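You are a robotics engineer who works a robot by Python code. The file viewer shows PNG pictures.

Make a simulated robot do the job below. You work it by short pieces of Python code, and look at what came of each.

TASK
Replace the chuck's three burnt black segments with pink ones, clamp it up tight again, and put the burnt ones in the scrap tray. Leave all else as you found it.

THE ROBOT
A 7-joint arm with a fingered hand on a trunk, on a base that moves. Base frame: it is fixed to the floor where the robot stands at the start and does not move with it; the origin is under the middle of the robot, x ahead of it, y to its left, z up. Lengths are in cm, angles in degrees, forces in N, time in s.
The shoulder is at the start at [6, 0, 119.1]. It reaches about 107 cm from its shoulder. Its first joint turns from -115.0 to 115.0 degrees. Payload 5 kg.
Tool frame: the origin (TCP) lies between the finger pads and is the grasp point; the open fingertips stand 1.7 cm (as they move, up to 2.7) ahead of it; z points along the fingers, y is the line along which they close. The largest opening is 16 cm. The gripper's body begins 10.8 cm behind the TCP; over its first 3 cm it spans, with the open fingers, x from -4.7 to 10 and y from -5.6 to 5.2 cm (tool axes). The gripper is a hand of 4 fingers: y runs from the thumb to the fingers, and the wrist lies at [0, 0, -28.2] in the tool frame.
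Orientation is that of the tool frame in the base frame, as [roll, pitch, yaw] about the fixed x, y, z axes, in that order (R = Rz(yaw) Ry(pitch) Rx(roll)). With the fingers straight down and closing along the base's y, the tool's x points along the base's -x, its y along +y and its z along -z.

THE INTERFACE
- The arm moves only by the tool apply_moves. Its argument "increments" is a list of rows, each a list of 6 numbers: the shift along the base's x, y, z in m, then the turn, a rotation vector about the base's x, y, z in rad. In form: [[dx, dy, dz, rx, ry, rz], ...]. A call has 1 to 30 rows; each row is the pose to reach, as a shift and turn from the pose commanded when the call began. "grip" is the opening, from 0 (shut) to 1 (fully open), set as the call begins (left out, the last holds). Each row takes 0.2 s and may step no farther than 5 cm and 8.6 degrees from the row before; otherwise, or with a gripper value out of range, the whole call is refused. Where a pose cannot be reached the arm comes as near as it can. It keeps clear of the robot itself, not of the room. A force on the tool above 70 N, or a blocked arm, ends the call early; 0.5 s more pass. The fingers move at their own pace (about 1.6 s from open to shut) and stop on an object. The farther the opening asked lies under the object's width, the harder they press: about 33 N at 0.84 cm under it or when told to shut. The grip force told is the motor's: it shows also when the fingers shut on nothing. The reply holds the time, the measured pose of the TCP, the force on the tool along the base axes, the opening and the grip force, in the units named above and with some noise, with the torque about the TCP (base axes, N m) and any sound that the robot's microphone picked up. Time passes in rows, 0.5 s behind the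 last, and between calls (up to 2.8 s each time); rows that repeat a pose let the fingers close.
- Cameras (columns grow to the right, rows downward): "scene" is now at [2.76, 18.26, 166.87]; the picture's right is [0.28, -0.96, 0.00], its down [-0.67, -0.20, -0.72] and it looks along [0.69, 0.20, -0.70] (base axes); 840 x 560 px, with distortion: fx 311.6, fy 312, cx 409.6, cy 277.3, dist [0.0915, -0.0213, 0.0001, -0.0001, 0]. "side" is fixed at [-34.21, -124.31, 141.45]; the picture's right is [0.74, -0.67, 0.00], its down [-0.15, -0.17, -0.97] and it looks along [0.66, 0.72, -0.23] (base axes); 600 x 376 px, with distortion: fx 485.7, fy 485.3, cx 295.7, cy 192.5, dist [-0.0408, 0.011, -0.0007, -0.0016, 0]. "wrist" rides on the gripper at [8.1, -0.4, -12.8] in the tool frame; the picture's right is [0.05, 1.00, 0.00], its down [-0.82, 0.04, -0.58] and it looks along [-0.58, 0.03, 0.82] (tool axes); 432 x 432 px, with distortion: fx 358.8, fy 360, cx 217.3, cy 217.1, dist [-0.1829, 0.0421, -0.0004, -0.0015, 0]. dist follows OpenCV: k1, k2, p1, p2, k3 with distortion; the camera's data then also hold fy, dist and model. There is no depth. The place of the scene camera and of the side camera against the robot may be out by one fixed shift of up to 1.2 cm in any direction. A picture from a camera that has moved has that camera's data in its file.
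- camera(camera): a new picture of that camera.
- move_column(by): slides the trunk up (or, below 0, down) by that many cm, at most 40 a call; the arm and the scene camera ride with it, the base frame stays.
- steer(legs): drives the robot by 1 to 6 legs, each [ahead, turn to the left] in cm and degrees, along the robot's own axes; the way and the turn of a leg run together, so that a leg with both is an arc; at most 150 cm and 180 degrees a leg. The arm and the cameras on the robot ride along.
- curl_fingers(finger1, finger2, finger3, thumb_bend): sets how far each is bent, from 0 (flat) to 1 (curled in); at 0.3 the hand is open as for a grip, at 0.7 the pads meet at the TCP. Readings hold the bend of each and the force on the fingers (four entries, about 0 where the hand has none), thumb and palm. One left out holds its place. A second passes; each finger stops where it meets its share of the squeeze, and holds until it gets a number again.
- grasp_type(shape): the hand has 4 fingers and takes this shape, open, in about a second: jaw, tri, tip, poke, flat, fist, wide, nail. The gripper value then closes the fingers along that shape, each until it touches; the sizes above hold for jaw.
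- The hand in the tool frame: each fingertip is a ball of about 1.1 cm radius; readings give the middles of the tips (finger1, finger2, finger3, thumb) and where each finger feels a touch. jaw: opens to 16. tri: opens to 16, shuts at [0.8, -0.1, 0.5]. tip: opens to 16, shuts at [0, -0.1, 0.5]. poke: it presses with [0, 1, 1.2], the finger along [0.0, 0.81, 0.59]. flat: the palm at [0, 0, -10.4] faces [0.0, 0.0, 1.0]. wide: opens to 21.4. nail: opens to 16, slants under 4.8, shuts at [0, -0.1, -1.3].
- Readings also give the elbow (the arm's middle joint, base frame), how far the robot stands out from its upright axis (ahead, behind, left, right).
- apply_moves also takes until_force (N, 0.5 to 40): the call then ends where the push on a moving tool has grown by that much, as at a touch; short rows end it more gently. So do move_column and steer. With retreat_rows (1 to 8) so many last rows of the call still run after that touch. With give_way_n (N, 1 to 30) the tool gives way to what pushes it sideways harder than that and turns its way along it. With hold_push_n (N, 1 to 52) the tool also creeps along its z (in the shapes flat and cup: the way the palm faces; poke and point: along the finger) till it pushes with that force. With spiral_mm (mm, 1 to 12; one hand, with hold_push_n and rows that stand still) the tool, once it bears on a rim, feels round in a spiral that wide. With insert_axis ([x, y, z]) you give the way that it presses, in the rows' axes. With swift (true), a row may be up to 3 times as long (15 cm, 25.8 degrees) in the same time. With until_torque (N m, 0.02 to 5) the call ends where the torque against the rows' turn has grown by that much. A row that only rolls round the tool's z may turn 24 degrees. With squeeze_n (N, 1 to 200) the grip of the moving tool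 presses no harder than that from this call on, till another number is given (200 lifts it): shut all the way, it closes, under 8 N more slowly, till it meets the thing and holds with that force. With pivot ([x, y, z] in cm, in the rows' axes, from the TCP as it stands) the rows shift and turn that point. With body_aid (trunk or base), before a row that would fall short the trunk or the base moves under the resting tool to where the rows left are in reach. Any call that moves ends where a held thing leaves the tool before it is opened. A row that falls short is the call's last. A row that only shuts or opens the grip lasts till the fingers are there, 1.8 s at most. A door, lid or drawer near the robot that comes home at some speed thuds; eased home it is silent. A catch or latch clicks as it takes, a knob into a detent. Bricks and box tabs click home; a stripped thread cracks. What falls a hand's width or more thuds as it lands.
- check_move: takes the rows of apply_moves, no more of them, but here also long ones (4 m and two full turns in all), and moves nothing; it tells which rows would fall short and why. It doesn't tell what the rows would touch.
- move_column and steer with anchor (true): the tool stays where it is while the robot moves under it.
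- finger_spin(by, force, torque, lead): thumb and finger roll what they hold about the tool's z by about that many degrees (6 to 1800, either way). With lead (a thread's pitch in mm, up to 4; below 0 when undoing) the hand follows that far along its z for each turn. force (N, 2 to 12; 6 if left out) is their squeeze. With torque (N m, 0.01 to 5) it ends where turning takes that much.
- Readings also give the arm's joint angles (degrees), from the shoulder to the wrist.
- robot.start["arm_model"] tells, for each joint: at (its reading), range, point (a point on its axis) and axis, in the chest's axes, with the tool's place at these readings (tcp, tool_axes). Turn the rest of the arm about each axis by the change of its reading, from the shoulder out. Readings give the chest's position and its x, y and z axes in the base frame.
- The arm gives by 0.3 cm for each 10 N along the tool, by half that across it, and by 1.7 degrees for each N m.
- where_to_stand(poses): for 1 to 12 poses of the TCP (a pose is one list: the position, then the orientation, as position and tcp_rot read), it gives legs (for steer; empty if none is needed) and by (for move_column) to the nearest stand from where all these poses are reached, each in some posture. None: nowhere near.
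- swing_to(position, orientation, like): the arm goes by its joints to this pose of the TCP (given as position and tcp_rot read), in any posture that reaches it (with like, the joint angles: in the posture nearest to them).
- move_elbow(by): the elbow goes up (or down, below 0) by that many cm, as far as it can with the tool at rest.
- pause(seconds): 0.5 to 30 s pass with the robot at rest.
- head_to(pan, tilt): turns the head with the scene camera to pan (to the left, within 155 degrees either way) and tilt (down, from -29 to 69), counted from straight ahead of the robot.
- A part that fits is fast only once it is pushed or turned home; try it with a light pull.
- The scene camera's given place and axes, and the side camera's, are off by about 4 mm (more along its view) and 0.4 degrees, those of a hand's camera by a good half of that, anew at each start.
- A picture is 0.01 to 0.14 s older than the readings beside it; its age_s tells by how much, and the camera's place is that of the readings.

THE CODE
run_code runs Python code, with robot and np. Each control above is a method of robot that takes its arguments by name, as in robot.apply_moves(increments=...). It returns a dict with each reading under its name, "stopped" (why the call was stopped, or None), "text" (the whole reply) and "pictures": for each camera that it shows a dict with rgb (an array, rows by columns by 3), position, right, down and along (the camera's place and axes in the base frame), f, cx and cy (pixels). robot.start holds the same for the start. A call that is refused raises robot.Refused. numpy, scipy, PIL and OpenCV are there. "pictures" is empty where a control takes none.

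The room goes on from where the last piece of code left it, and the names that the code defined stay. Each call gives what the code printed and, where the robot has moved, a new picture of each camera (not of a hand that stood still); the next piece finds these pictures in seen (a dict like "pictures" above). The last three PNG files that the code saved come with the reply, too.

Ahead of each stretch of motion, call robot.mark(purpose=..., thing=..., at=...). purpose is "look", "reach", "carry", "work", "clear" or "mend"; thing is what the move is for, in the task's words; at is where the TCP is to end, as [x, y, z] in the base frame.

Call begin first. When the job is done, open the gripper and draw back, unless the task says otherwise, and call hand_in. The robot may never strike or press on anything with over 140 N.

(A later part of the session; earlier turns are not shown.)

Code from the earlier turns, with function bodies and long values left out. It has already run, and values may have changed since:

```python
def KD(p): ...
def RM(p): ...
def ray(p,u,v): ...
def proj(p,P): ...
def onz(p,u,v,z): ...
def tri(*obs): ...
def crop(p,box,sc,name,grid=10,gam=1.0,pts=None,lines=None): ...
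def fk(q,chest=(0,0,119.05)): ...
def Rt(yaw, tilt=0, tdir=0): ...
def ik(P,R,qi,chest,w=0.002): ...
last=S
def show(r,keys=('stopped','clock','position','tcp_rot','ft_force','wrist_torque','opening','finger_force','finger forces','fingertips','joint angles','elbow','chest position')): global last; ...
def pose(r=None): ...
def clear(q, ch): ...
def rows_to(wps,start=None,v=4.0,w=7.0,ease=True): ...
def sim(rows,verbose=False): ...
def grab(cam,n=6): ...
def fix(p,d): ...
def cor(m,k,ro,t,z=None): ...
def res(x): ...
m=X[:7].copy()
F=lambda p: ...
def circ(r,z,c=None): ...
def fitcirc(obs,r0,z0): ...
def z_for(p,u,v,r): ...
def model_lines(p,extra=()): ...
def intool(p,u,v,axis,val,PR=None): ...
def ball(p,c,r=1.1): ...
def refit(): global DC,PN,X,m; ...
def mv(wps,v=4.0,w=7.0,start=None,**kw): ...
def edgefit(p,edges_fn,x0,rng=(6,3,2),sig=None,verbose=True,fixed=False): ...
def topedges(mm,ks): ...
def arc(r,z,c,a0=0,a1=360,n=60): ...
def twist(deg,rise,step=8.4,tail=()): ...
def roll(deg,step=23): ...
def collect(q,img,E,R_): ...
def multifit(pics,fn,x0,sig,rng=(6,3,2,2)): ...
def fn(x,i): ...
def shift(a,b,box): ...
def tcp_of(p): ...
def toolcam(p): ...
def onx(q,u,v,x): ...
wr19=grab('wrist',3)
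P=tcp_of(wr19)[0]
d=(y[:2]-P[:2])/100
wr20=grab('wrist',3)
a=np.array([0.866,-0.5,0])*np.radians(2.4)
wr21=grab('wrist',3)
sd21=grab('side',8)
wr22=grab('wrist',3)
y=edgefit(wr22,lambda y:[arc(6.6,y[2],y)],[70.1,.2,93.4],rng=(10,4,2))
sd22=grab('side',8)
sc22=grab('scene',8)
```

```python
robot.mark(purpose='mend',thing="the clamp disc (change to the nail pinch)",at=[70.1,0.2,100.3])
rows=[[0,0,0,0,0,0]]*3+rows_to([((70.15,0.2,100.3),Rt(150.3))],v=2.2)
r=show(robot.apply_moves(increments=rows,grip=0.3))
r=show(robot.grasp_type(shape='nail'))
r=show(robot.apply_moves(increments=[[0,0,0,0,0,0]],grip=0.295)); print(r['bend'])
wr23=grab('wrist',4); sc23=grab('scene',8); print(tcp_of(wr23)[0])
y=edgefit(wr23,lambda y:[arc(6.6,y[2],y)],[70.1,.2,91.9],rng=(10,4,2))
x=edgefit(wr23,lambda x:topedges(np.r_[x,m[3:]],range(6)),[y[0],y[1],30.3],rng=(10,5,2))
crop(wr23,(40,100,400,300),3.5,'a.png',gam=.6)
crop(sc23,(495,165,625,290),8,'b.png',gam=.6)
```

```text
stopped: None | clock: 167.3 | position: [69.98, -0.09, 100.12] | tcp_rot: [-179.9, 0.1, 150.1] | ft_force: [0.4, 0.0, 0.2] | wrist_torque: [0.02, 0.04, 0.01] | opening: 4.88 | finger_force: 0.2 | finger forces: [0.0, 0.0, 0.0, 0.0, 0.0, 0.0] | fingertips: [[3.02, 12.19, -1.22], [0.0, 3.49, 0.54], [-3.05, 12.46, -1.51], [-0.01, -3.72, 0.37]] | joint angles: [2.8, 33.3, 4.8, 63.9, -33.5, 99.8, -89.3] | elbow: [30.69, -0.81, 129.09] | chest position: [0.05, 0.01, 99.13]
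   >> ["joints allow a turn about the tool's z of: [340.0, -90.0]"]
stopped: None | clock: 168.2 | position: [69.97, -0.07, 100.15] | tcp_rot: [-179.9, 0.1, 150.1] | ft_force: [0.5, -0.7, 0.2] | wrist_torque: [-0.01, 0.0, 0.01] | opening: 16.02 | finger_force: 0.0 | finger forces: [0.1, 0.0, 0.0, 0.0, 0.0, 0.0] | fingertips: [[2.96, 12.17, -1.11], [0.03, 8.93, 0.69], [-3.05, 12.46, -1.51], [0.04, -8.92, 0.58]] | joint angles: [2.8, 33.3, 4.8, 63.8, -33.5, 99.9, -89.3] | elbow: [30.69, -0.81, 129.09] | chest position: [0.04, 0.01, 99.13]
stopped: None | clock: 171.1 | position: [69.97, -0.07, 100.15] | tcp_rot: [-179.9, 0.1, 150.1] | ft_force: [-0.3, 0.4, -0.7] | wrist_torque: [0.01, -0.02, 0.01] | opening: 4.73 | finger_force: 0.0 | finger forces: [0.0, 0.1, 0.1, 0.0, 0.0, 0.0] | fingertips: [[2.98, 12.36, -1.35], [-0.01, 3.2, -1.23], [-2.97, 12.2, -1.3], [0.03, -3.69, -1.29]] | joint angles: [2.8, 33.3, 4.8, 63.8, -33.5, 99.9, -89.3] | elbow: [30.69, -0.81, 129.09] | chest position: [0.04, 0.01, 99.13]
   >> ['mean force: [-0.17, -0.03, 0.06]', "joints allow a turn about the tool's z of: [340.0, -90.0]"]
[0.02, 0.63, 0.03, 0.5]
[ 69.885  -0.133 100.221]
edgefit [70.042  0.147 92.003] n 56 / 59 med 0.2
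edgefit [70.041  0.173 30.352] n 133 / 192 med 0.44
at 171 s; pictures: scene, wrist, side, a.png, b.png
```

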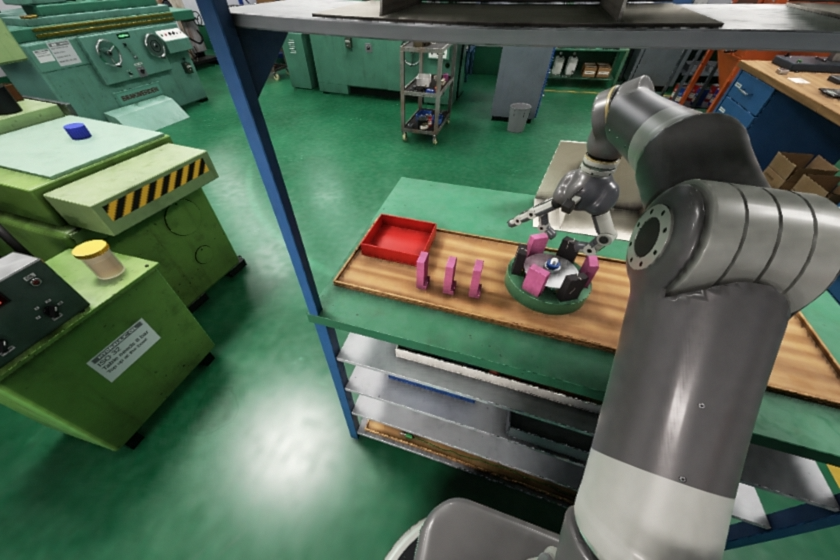

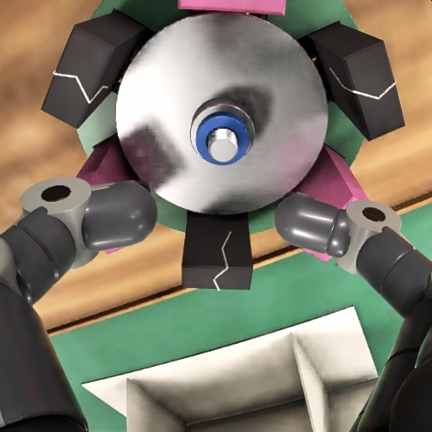

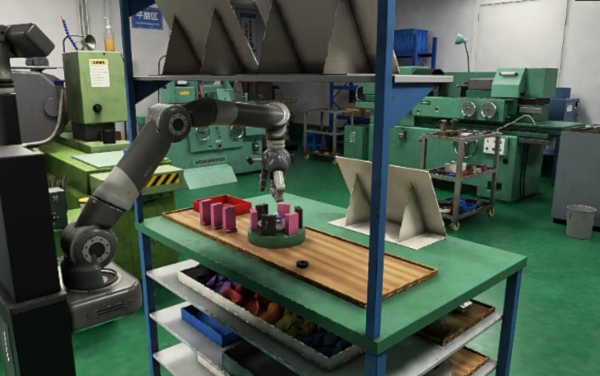

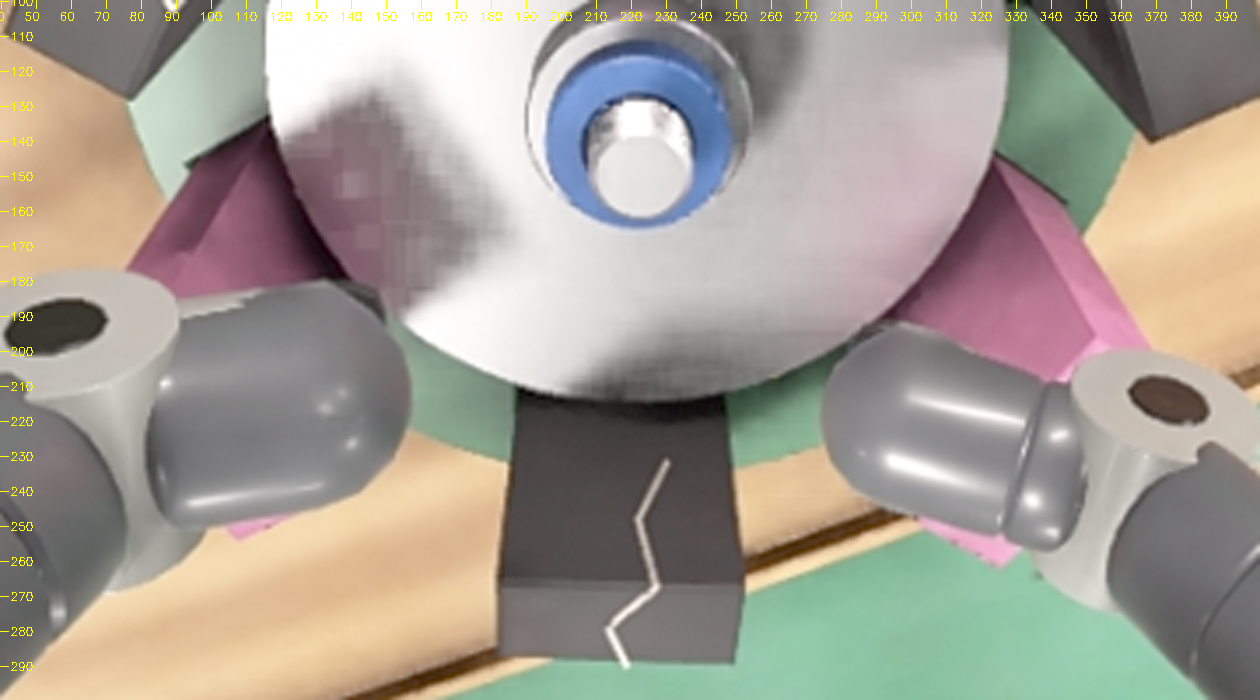

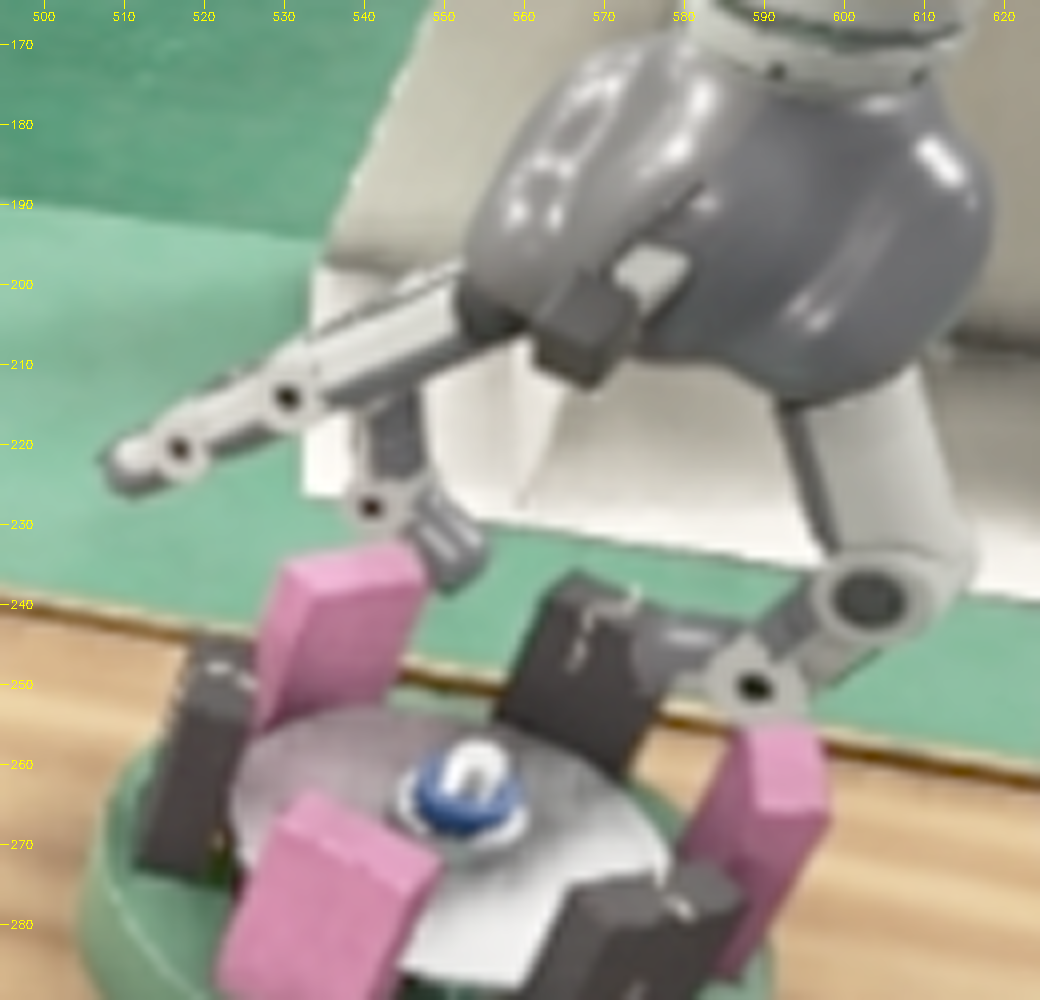

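```python
robot.mark(purpose='reach',thing="the chuck's clamp disc (by its hub)",at=[70.05,0.16,93.6])
r=show(robot.grasp_type(shape='tip'))
P=tcp_of(wr23)[0]; d=(np.array([70.04,0.16])-P[:2])/100
a=np.array([0.866,-0.5,0])*np.radians(0.7)+np.array([0,0,np.radians(.2)])
rows=[[d[0]*t,d[1]*t,-z/100,*(a*t)] for t,z in ((.3,.05),(.6,.1),(1,.2),(1,.4),(1,.7),(1,1.2),(1,2.2),(1,3.6),(1,4.8),(1,5.6))]
r=show(robot.apply_moves(increments=rows,grip=0.3,squeeze_n=25))
wr24=grab('wrist',3); P=tcp_of(wr24)[0]; print(P)
y=edgefit(wr24,lambda y:[arc(6.6,y[2],y)],[70.1,.2,91.9],rng=(10,4,2))
d=(y[:2]-P[:2])/100; print(d*100)
r=show(robot.apply_moves(increments=[[d[0],d[1],-z/100,0,0,0] for z in (.3,.55,.75,.9,1.05,1.2,1.35)],until_force=4))
wr25=grab('wrist',3); P=tcp_of(wr25)[0]; print(P)
y=edgefit(wr25,lambda y:[arc(6.6,y[2],y)],[70.1,.2,91.9],rng=(10,4,2))
```

```text
stopped: None | clock: 172.0 | position: [69.97, -0.07, 100.15] | tcp_rot: [-179.9, 0.1, 150.1] | ft_force: [-0.8, -0.5, 0.7] | wrist_torque: [-0.03, 0.02, -0.02] | opening: 15.78 | finger_force: 0.1 | finger forces: [0.1, 0.0, 0.1, 0.0, 0.2, 0.0] | fingertips: [[2.98, 12.36, -1.35], [0.02, 8.62, 0.71], [-3.09, 12.69, -1.57], [-0.08, -8.9, 0.55]] | joint angles: [2.8, 33.3, 4.8, 63.8, -33.5, 99.9, -89.3] | elbow: [30.69, -0.81, 129.09] | chest position: [0.04, 0.01, 99.13]
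stopped: None | clock: 174.5 | position: [70.24, 0.25, 94.72] | tcp_rot: [179.7, 0.0, 150.4] | ft_force: [0.2, -0.1, 0.0] | wrist_torque: [0.02, 0.03, 0.04] | opening: 4.92 | finger_force: 0.0 | finger forces: [0.0, 0.0, 0.0, 0.0, 0.1, 0.1] | fingertips: [[2.99, 12.48, -1.52], [-0.03, 3.35, 0.63], [-2.95, 12.15, -1.21], [0.03, -3.89, 0.39]] | joint angles: [3.4, 34.4, 5.6, 70.1, -29.5, 90.0, -85.0] | elbow: [31.17, -1.09, 128.84] | chest position: [0.03, 0.0, 99.13]
   >> ["joints allow a turn about the tool's z of: [340.0, -100.0]"]
[70.102  0.262 94.635]
edgefit [70.055  0.241 91.957] n 49 / 59 med 0.28
[-0.047 -0.021]
stopped: stopped in row 7: the force on the tool changed by as much as was asked; the commanded pose now lies on the row's line, as far along as the tool got | clock: 176.4 | position: [70.16, 0.18, 93.69] | tcp_rot: [179.7, 0.0, 150.4] | ft_force: [0.9, 0.2, 1.5] | wrist_torque: [-0.02, 0.07, -0.02] | opening: 4.92 | finger_force: 0.1 | finger forces: [0.0, 0.3, 0.0, 0.0, 1.3, 0.0] | fingertips: [[2.99, 12.48, -1.52], [0.03, 3.46, 0.57], [-3.01, 12.3, -1.3], [-0.04, -3.67, 0.36]] | joint angles: [3.5, 34.6, 5.7, 71.3, -28.9, 88.2, -84.2] | elbow: [31.38, -1.42, 128.72] | chest position: [0.03, 0.01, 99.13]
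   >> ['touch: [-, [0.0, 3.35, 1.89], -, [-0.05, -4.11, 1.82]]', "joints allow a turn about the tool's z of: [340.0, -100.0]"]
[69.967  0.318 93.565]
edgefit [69.985  0.346 91.92 ] n 47 / 59 med 0.27
at 176 s; pictures: scene, wrist, side
```

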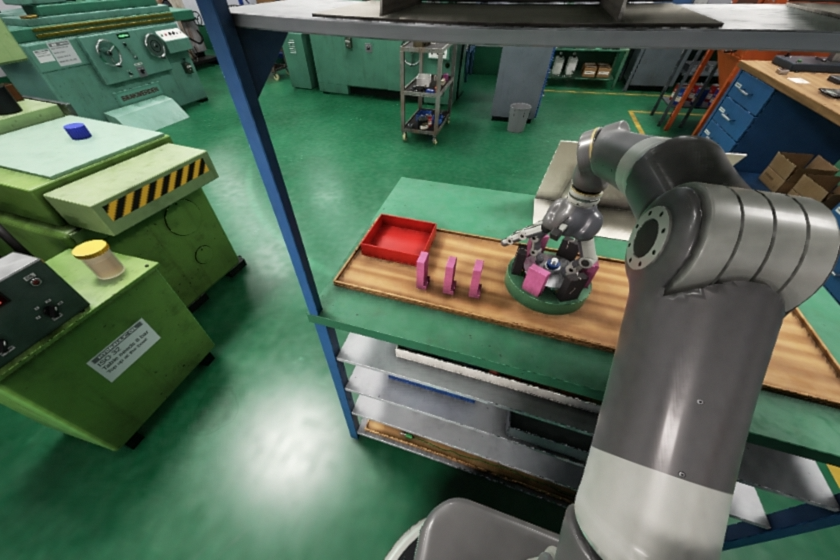

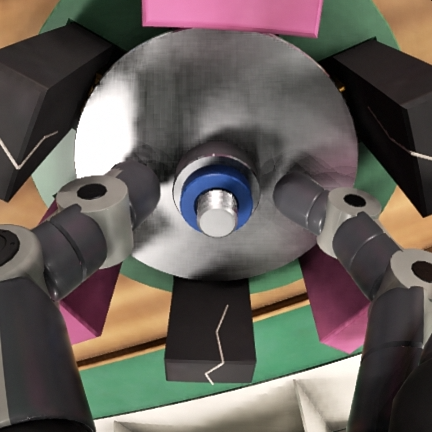

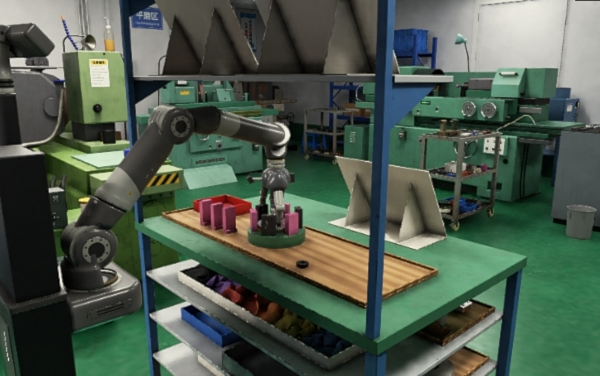

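```python
def brief(r):
    global last; last=r
    print(r['stopped'],r['position'],r['tcp_rot'],'F',r.get('mean force',r['ft_force']),'T',r['wrist_torque'],'open',r['opening'],r['finger forces'][:5],r['fingertips'][1],r['fingertips'][3],'idle',r['fingertips'][0][1],r['fingertips'][2][1],[l for l in r['text'].split('\n') if l.startswith(('touch','sound','heard'))]); return r
r=brief(robot.apply_moves(increments=[[0,0,-.0015,0,0,0]]*3,grip=0.0,squeeze_n=22))
robot.mark(purpose='carry',thing="the clamp disc with its spacer, off the stud",at=[70.1,0.2,102.5])
for i in range(4):
    r=brief(robot.apply_moves(increments=[[0,0,.002,0,0,0]]*2))
    if r['stopped'] or r['opening']<3.15: break
wr26=grab('wrist',3); P=tcp_of(wr26)[0]; print(P)
y=edgefit(wr26,lambda y:[arc(6.6,y[2],y)],[70.1,.2,92.1],rng=(10,4,2))
crop(wr26,(110,110,330,260),5,'a.png',gam=.7)
sd26=grab('side',8); crop(sd26,(245,175,310,250),12,'b.png',gam=.6)
```

```text
None [70.16, 0.19, 93.68] [179.8, 0.1, 150.4] F [0.01, -0.11, 2.81] T [-0.03, 0.04, 0.02] open 3.51 [0.0, 5.7, 1.0, 0.0, 5.8] [-0.05, 2.69, 0.6] [-0.03, -2.95, 0.38] idle 12.32 12.15 ['touch: [-, [-0.06, 1.73, 0.58], [-2.76, 8.92, -2.94], [0.03, -2.44, 0.87]]']
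None [70.19, 0.28, 93.75] [179.6, -0.1, 150.4] F [2.1, 2.4, -0.2] T [0.13, 0.0, -0.01] open 3.43 [5.6, 17.1, 3.9, 0.0, 22.4] [0.01, 2.52, 0.58] [-0.07, -2.92, 0.26] idle 10.58 10.78 ['touch: [[2.58, 8.22, -3.05], [-0.08, 1.7, 0.6], [-2.58, 8.35, -3.09], [-0.13, -2.11, 0.54]]']
None [70.25, 0.42, 93.79] [179.9, -0.2, 150.4] F [3.4, 3.0, -3.1] T [-0.02, 0.08, -0.05] open 3.32 [5.4, 16.4, 5.3, 0.0, 21.3] [-0.02, 2.41, 0.61] [0.04, -2.99, 0.35] idle 10.2 10.3 ['touch: [[2.69, 8.13, -2.98], [-0.1, 1.72, 0.53], [-2.62, 8.18, -3.05], [-0.07, -2.15, 0.64]]']
None [70.04, 0.55, 94.43] [179.7, 0.1, 150.4] F [1.9, 3.9, 6.3] T [0.11, -0.11, -0.06] open 3.0 [1.6, 22.4, 1.9, 0.0, 16.2] [0.03, 1.73, 0.38] [0.01, -2.65, 0.27] idle 9.71 9.8 ['touch: [[2.49, 7.94, -2.44], [-0.13, 1.46, 1.33], [-2.59, 8.18, -2.42], [-0.02, -1.85, 0.31]]']
[70.035  0.51  94.389]
edgefit [70.029  0.202 91.965] n 45 / 59 med 0.32
at 180 s; pictures: scene, wrist, side, a.png, b.png
```

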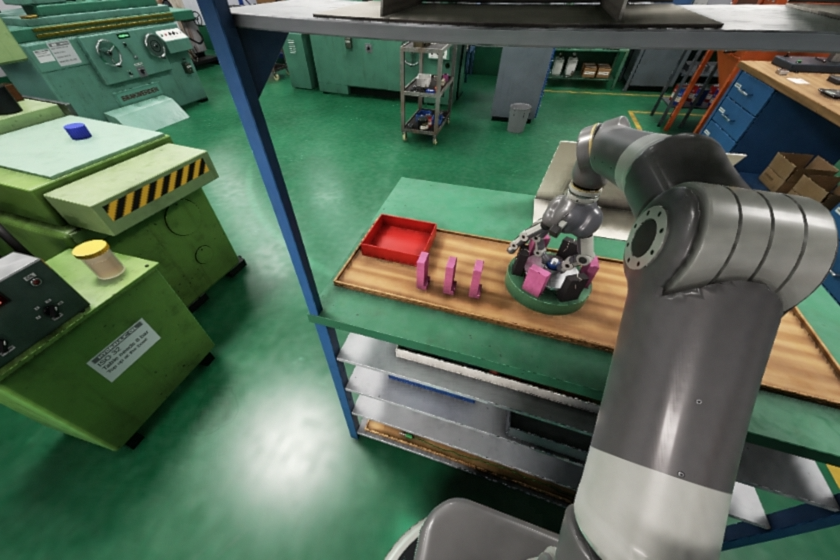

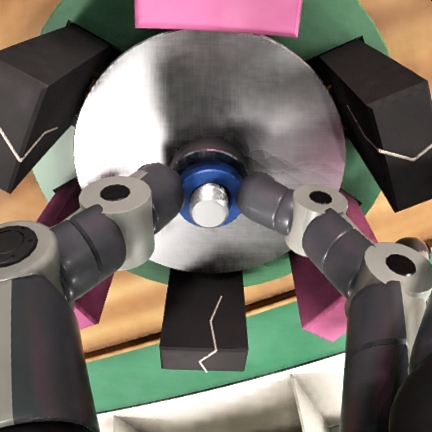

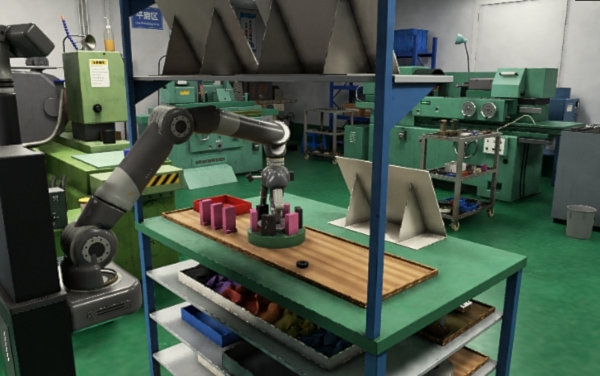

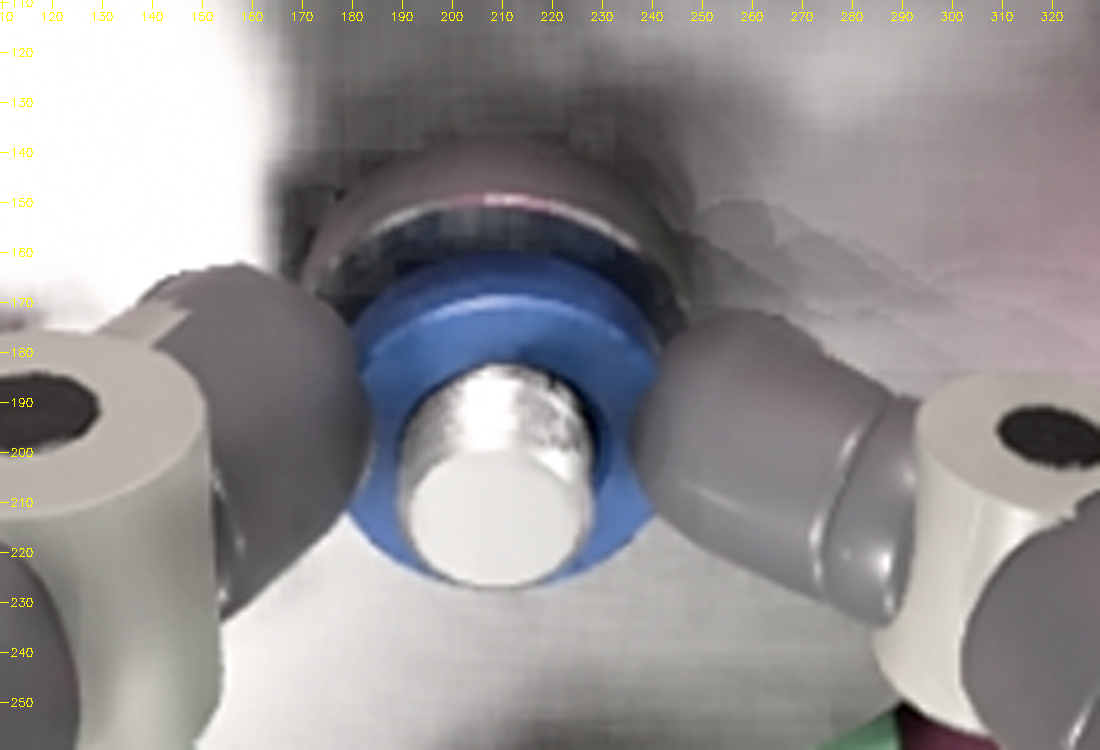

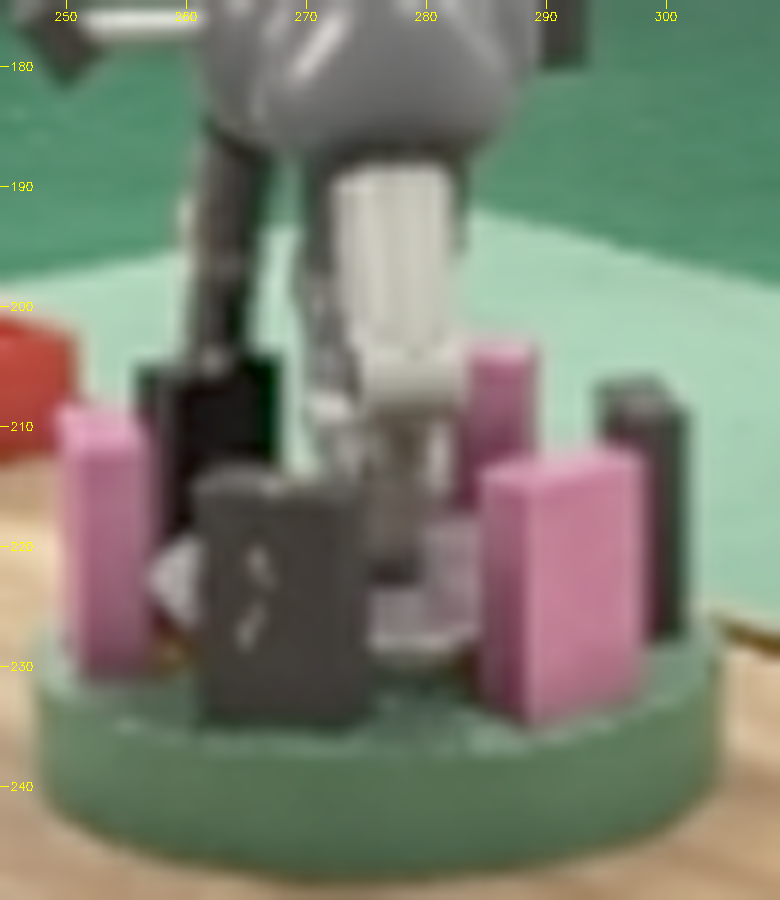

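```python
robot.mark(purpose='mend',thing="the clamp disc (change to a pinch on its rim)",at=[69.2,-1.3,100.4])
ey=np.array([np.cos(np.radians(60.35)),np.sin(np.radians(60.35)),0])
C=np.array([70.08,0.2,0])
tgt=C-1.7*ey+[0,0,100.4]
P,R=pose()
rows=[[0,0,0,0,0,0]]*3+rows_to([((70.1,0.25,98.0),Rt(150.35)),(tgt,Rt(150.35))],v=2.2,start=(np.array([70.1,0.2,94.1]),R))
r=show(robot.apply_moves(increments=rows,grip=0.3,squeeze_n=200))
r=show(robot.curl_fingers(finger1=1,finger2=0.26,finger3=1,thumb_bend=0.44)); print(r['bend'])
wr27=grab('wrist',4); sc27=grab('scene',8); sd27=grab('side',8); print(tcp_of(wr27)[0])
crop(sc27,(495,165,625,290),8,'b.png',gam=.6)
crop(sd27,(250,150,310,240),11,'a.png',gam=.6)
```

```text
stopped: None | clock: 184.0 | position: [69.34, -1.32, 100.34] | tcp_rot: [179.6, 0.0, 150.4] | ft_force: [0.4, 0.5, 0.0] | wrist_torque: [0.0, 0.0, -0.02] | opening: 4.77 | finger_force: 0.1 | finger forces: [0.0, 0.1, 0.0, 0.0, 0.0, 0.0] | fingertips: [[3.0, 12.5, -1.4], [0.02, 3.43, 0.59], [-2.99, 12.36, -1.31], [0.02, -3.65, 0.39]] | joint angles: [4.3, 31.7, 5.0, 66.1, -32.6, 98.7, -90.3] | elbow: [29.96, -1.23, 130.0] | chest position: [-0.03, -0.02, 99.08]
   >> ["joints allow a turn about the tool's z of: [340.0, -90.0]"]
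stopped: None | clock: 185.3 | position: [69.32, -1.3, 100.38] | tcp_rot: [179.6, 0.0, 150.4] | ft_force: [0.1, -0.1, 0.1] | wrist_torque: [-0.06, 0.03, 0.02] | opening: 11.84 | finger_force: 0.1 | finger forces: [0.0, 0.0, 0.0, 0.0, 0.0, 0.0] | fingertips: [[2.95, 6.59, 1.36], [0.0, 7.66, 0.71], [-2.98, 5.54, 1.89], [0.0, -6.39, 0.47]] | joint angles: [4.3, 31.7, 5.0, 66.0, -32.6, 98.8, -90.3] | elbow: [29.96, -1.23, 130.0] | chest position: [-0.05, -0.02, 99.08]
   >> ['mean force: [-0.1, 0.19, -0.16]']
[0.41, 0.37, 0.43, 0.41]
[ 69.15   -1.191 100.295]
at 185 s; pictures: scene, wrist, side, b.png, a.png
```

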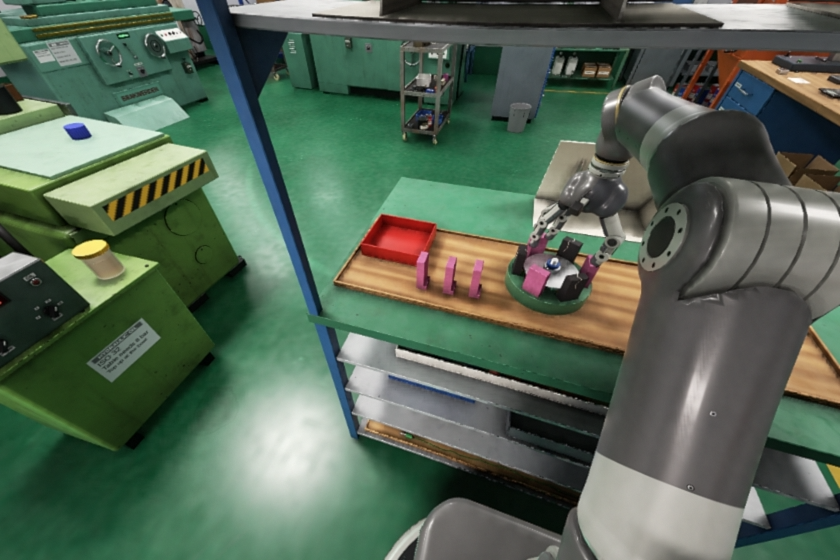

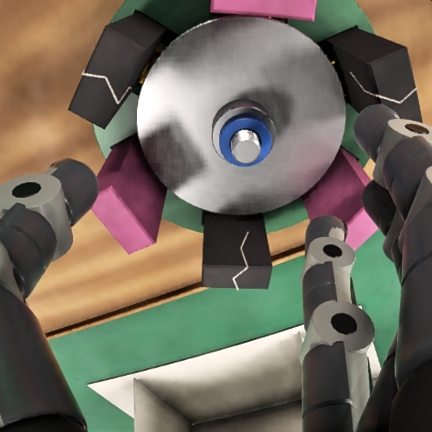

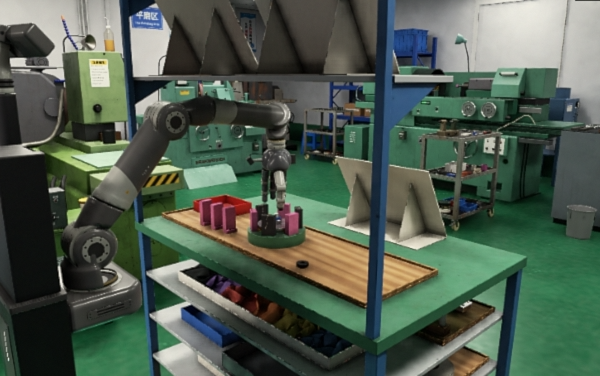

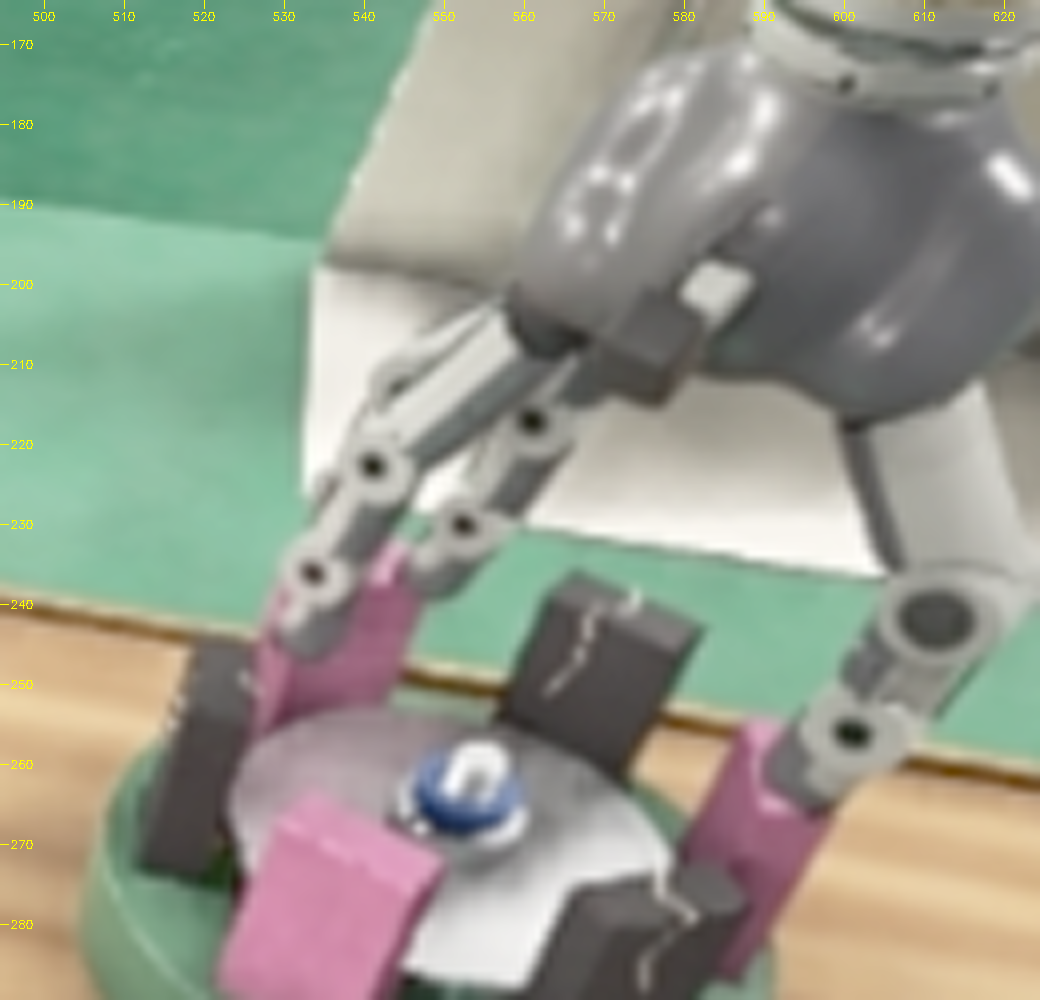

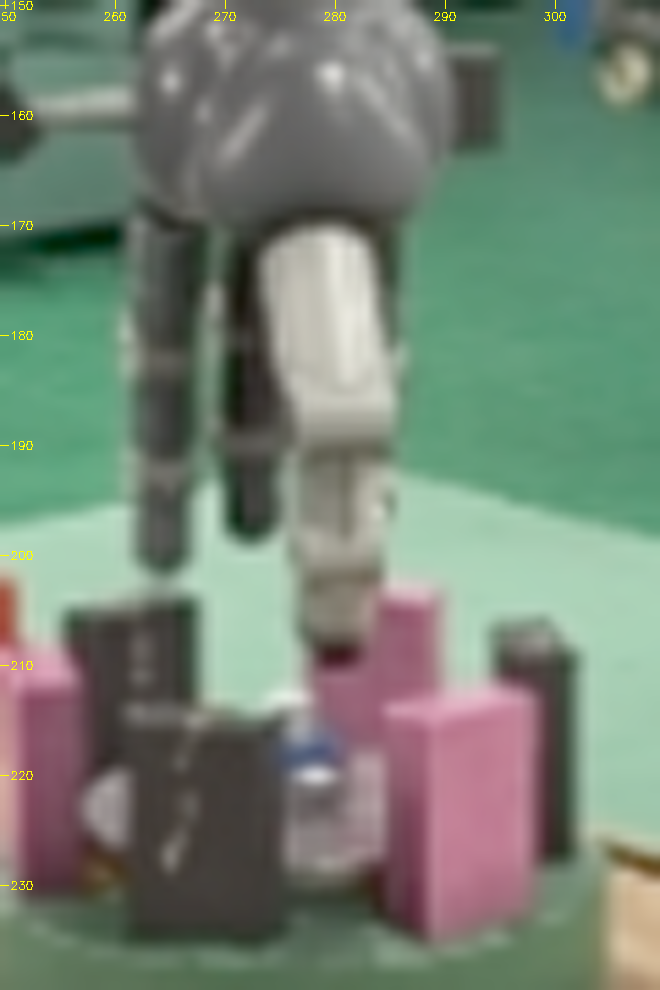

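```python
r=show(robot.pause(seconds=1.5)); print(r['bend'])
wr27=grab('wrist',4); sc27=grab('scene',8); sd27=grab('side',8); print(tcp_of(wr27)[0])
crop(sc27,(495,165,635,290),8,'b.png',gam=.6)
crop(sd27,(250,150,310,240),11,'a.png',gam=.6)
```

```text
stopped: None | clock: 186.8 | position: [69.32, -1.3, 100.39] | tcp_rot: [179.6, 0.0, 150.4] | ft_force: [0.3, 0.6, 0.0] | wrist_torque: [0.02, -0.01, -0.01] | opening: 4.66 | finger_force: 0.1 | finger forces: [0.0, 0.0, 0.0, 0.0, 0.0, 0.1] | fingertips: [[3.04, -1.1, -0.1], [-0.02, 9.63, 0.46], [-3.0, 0.61, 1.31], [-0.01, -6.52, 0.42]] | joint angles: [4.3, 31.7, 5.0, 66.0, -32.6, 98.8, -90.3] | elbow: [29.96, -1.23, 130.0] | chest position: [-0.05, -0.02, 99.08]
   >> ['mean force: [-0.21, -0.05, -0.24]']
[0.78, 0.26, 0.69, 0.45]
[ 69.141  -1.189 100.295]
at 187 s; pictures: scene, wrist, side, b.png, a.png
```

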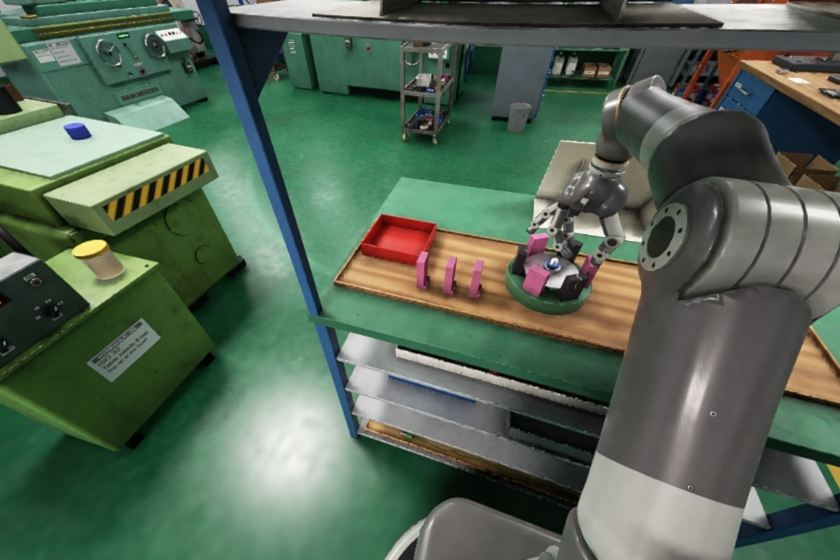

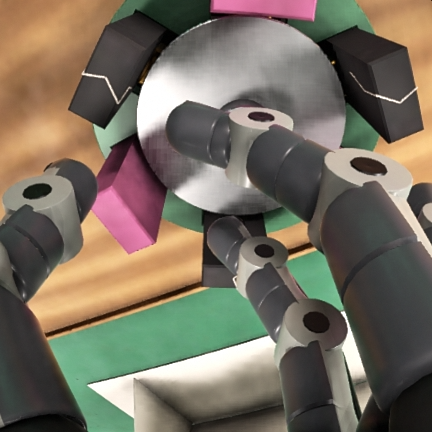

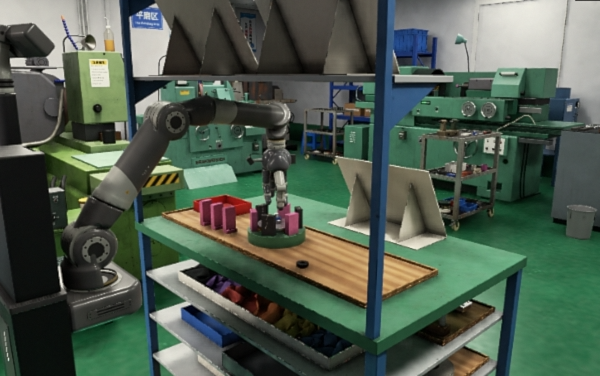

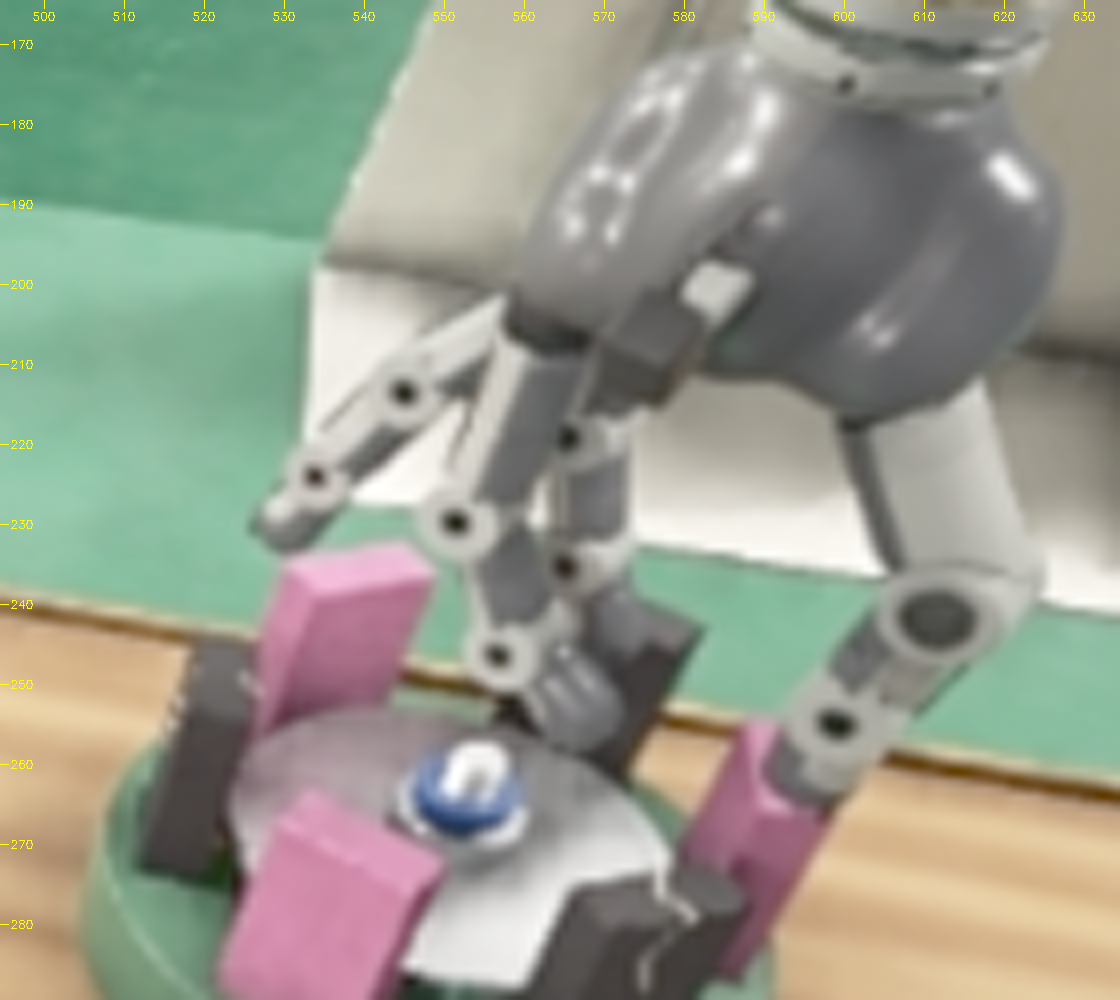

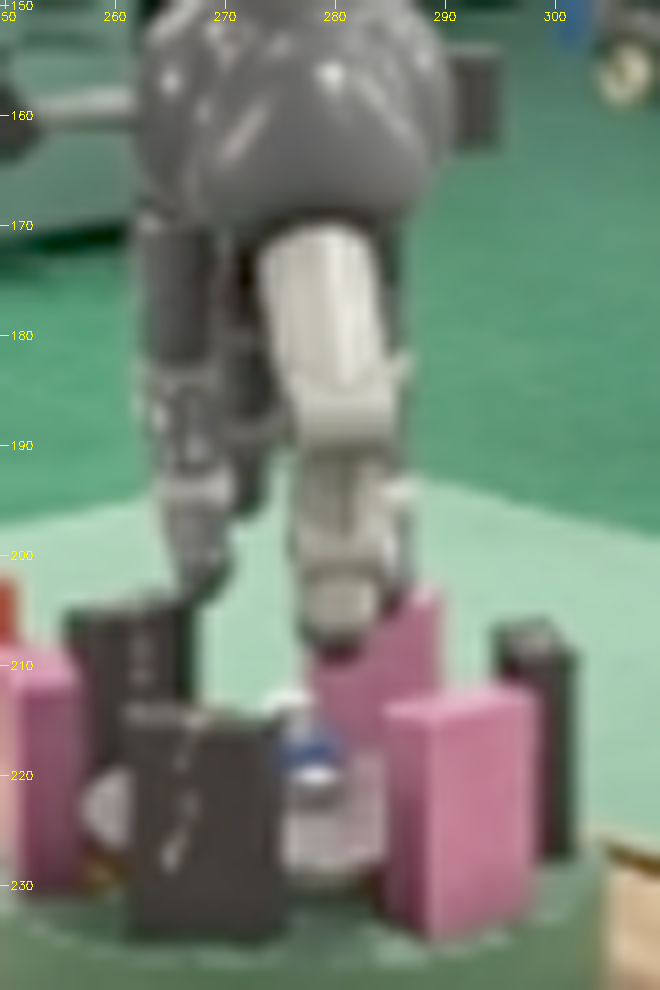

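```python
r=show(robot.pause(seconds=2.0)); print(r['bend'])
wr27=grab('wrist',4); sc27=grab('scene',8); sd27=grab('side',8); print(tcp_of(wr27)[0])
crop(sc27,(495,165,635,290),8,'b.png',gam=.6)
P,R=tcp_of(wr27); print(P,pose()[0])
y=edgefit(wr27,lambda y:[arc(6.6,y[2],y)],[70.1,.2,91.9],rng=(10,4,2)); print(R.T@(y-P))
x=edgefit(wr27,lambda x:topedges(np.r_[x,m[3:]],range(6)),[y[0],y[1],30.3],rng=(10,5,2))
```

```text
stopped: None | clock: 188.8 | position: [69.32, -1.3, 100.39] | tcp_rot: [179.6, 0.0, 150.4] | ft_force: [-0.3, -0.1, -1.1] | wrist_torque: [0.0, 0.0, -0.01] | opening: 4.8 | finger_force: 0.2 | finger forces: [0.0, 0.0, 0.0, 0.0, 0.0, 0.0] | fingertips: [[2.96, -2.66, -3.49], [-0.02, 9.63, 0.46], [-2.95, -1.93, -1.32], [-0.01, -6.52, 0.42]] | joint angles: [4.3, 31.7, 5.0, 66.0, -32.6, 98.8, -90.3] | elbow: [29.96, -1.23, 130.0] | chest position: [-0.05, -0.02, 99.08]
   >> ['mean force: [0.09, 0.1, -0.04]']
[0.93, 0.26, 0.84, 0.45]
[ 69.141  -1.189 100.295]
[ 69.141  -1.189 100.295] [ 69.32  -1.3  100.39]
edgefit [70.032  0.21  91.878] n 40 / 59 med 0.3
[-0.078  1.621  8.424]
edgefit [69.982  0.213 30.292] n 105 / 192 med 0.4
at 189 s; pictures: scene, wrist, side, b.png
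```

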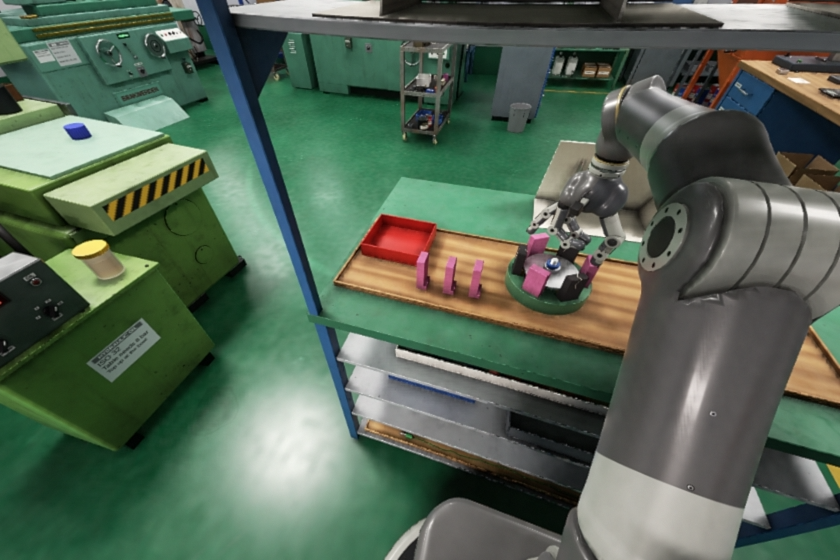

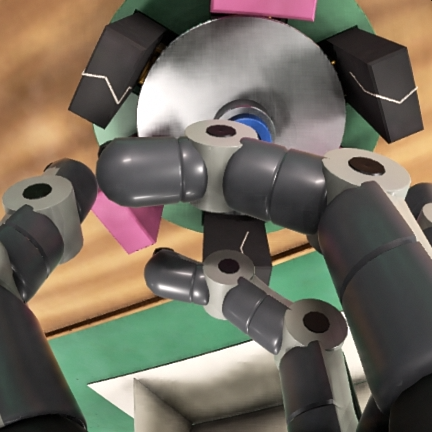

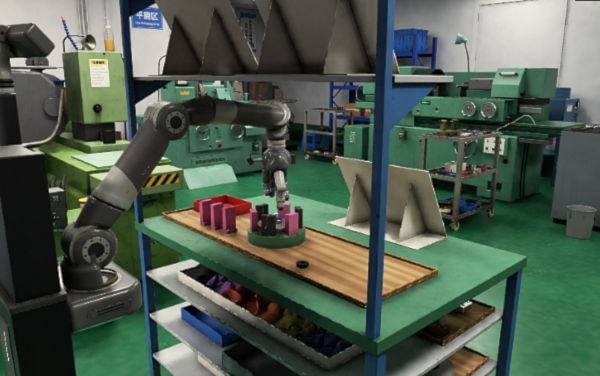

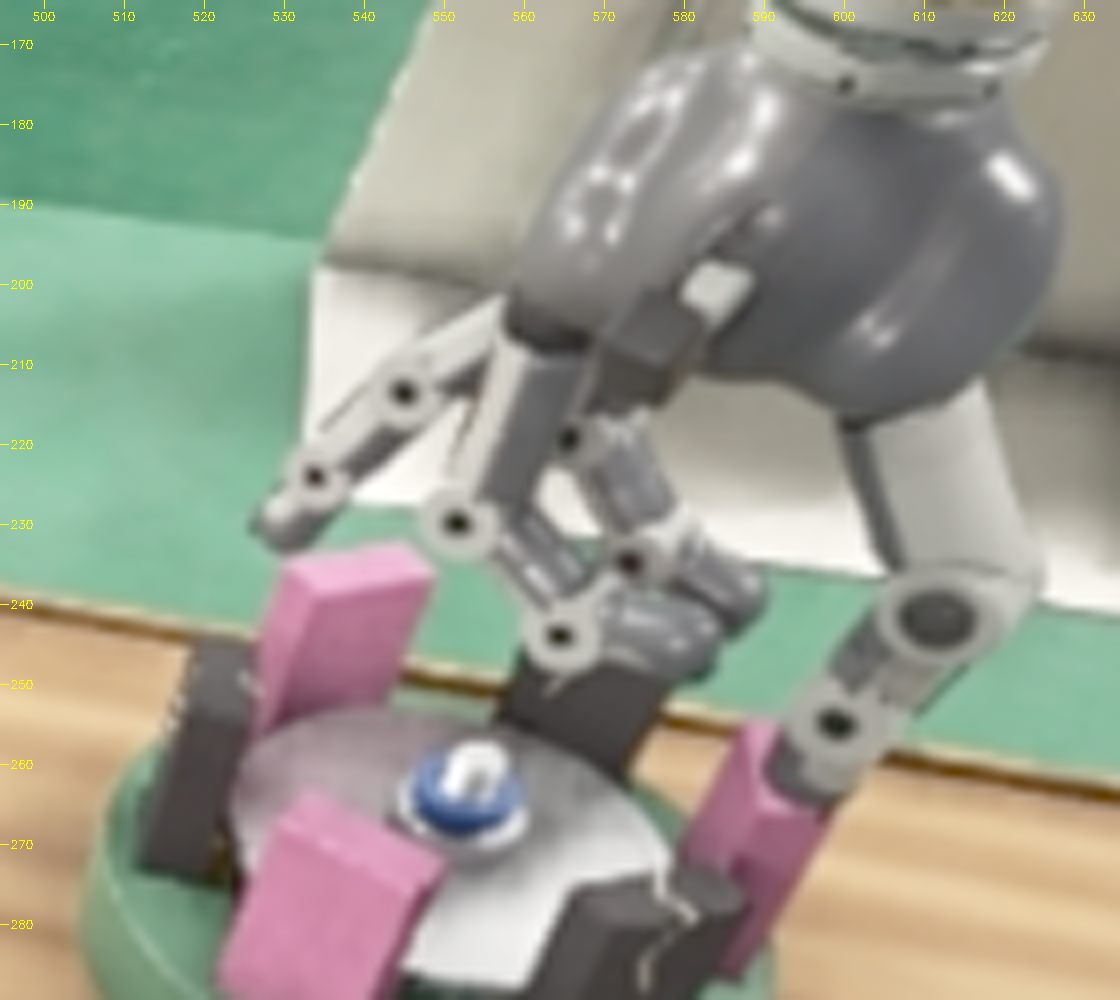

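```python
P,R=pose()
def sc_tool(p,u,v,x,PR):
    P,R=PR; o,d=ray(F(p),u,v); o=R.T@(o-P); d=R.T@d; return o+d*(x-o[0])/d[0]
PR=(P,R)
for nm,u,v,x in (('f2 DIP',534,224,1.1),('f2 PIP',545,213.6,1.1),('f2 tip',529.8,229.7,0),('f1 DIP',564.5,244,4.1),('f1 PIP',551.6,229.8,4.1),('f1 tip',580,245,3),('th IP',599,255,1.4),('th MP',611.5,242,1.5),('th tip',594.5,260,0)):
    print(nm,sc_tool(sc27,u,v,x,PR))
q=toolcam(wr27)
print('th IP',onx(q,36.5,190.5,1.4),'f1 DIP',onx(q,221,130.5,4.1),'f1 PIP',onx(q,367,166,4.1))
print(proj(F(sc27),[P+R@np.array(t) for t in last['fingertips']]))
```

```text
f2 DIP [ 1.1    8.907 -2.35 ]
f2 PIP [ 1.1    7.312 -6.02 ]
f2 tip [0.    9.837 0.373]
f1 DIP [ 4.1   -0.062 -2.956]
f1 PIP [ 4.1    3.638 -4.877]
f1 tip [ 3.    -2.716 -3.578]
th IP [ 1.4   -6.594 -2.162]
th MP [ 1.5   -7.365 -6.175]
th tip [ 0.    -6.127  0.424]
th IP [ 1.4   -6.494 -2.313] f1 DIP [ 4.1   -0.017 -2.984] f1 PIP [ 4.1    3.776 -4.815]
[[579.666 245.123]
 [530.485 230.3  ]
 [584.918 239.867]
 [596.346 260.804]]
at 189 s; pictures: none, as the robot has not moved
```

```python
robot.mark(purpose='reach',thing="the chuck's clamp disc (by its rim)",at=[69.6,-0.6,91.8])
r=brief(robot.curl_fingers(finger1=1,finger2=0.287,finger3=1,thumb_bend=0.394))
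ex=np.array([-ey[1],ey[0],0]); d=(0.72*ey-0.06*ex)/100
rows=[[d[0]*t,d[1]*t,-z/100,0,0,0] for t,z in ((.5,.3),(1,.8),(1,1.5),(1,2.5),(1,3.5),(1,4.5),(1,5.5),(1,6.5),(1,7.2),(1,7.7))]
r=brief(robot.apply_moves(increments=rows,until_force=3.5)); print(r['fingertips'],r['bend'])
wr28=grab('wrist',3); P,R=tcp_of(wr28); print(P)
y=edgefit(wr28,lambda y:[arc(6.6,y[2],y)],[70.05,.2,91.9],rng=(10,4,2)); print(R.T@(y-P))
sd28=grab('side',8); crop(sd28,(245,175,310,250),12,'b.png',gam=.6)
```

```text
None [69.32, -1.3, 100.39] [179.6, 0.0, 150.4] F [0.2, 0.06, -0.28] T [0.01, 0.0, 0.02] open 6.68 [0.1, 0.1, 0.1, 0.0, 0.1] [0.02, 9.27, 0.48] [-0.03, -7.59, 0.48] idle -2.64 -2.56 []
None [69.72, -0.67, 92.69] [179.6, 0.0, 150.4] F [-0.6, 0.3, 0.0] T [0.0, 0.0, 0.01] open 6.06 [0.0, 0.0, 0.1, 0.1, 0.1] [0.02, 9.27, 0.48] [0.06, -6.78, 0.38] idle -2.64 -2.52 []
[[2.99, -2.64, -5.36], [0.02, 9.27, 0.48], [-2.99, -2.52, -5.29], [0.06, -6.78, 0.38]] [1.0, 0.29, 1.0, 0.36]
[69.47  -0.586 92.785]
edgefit [69.97   0.187 92.034] n 44 / 59 med 0.27
[-0.054  0.916  0.754]
at 194 s; pictures: scene, wrist, side, b.png
```

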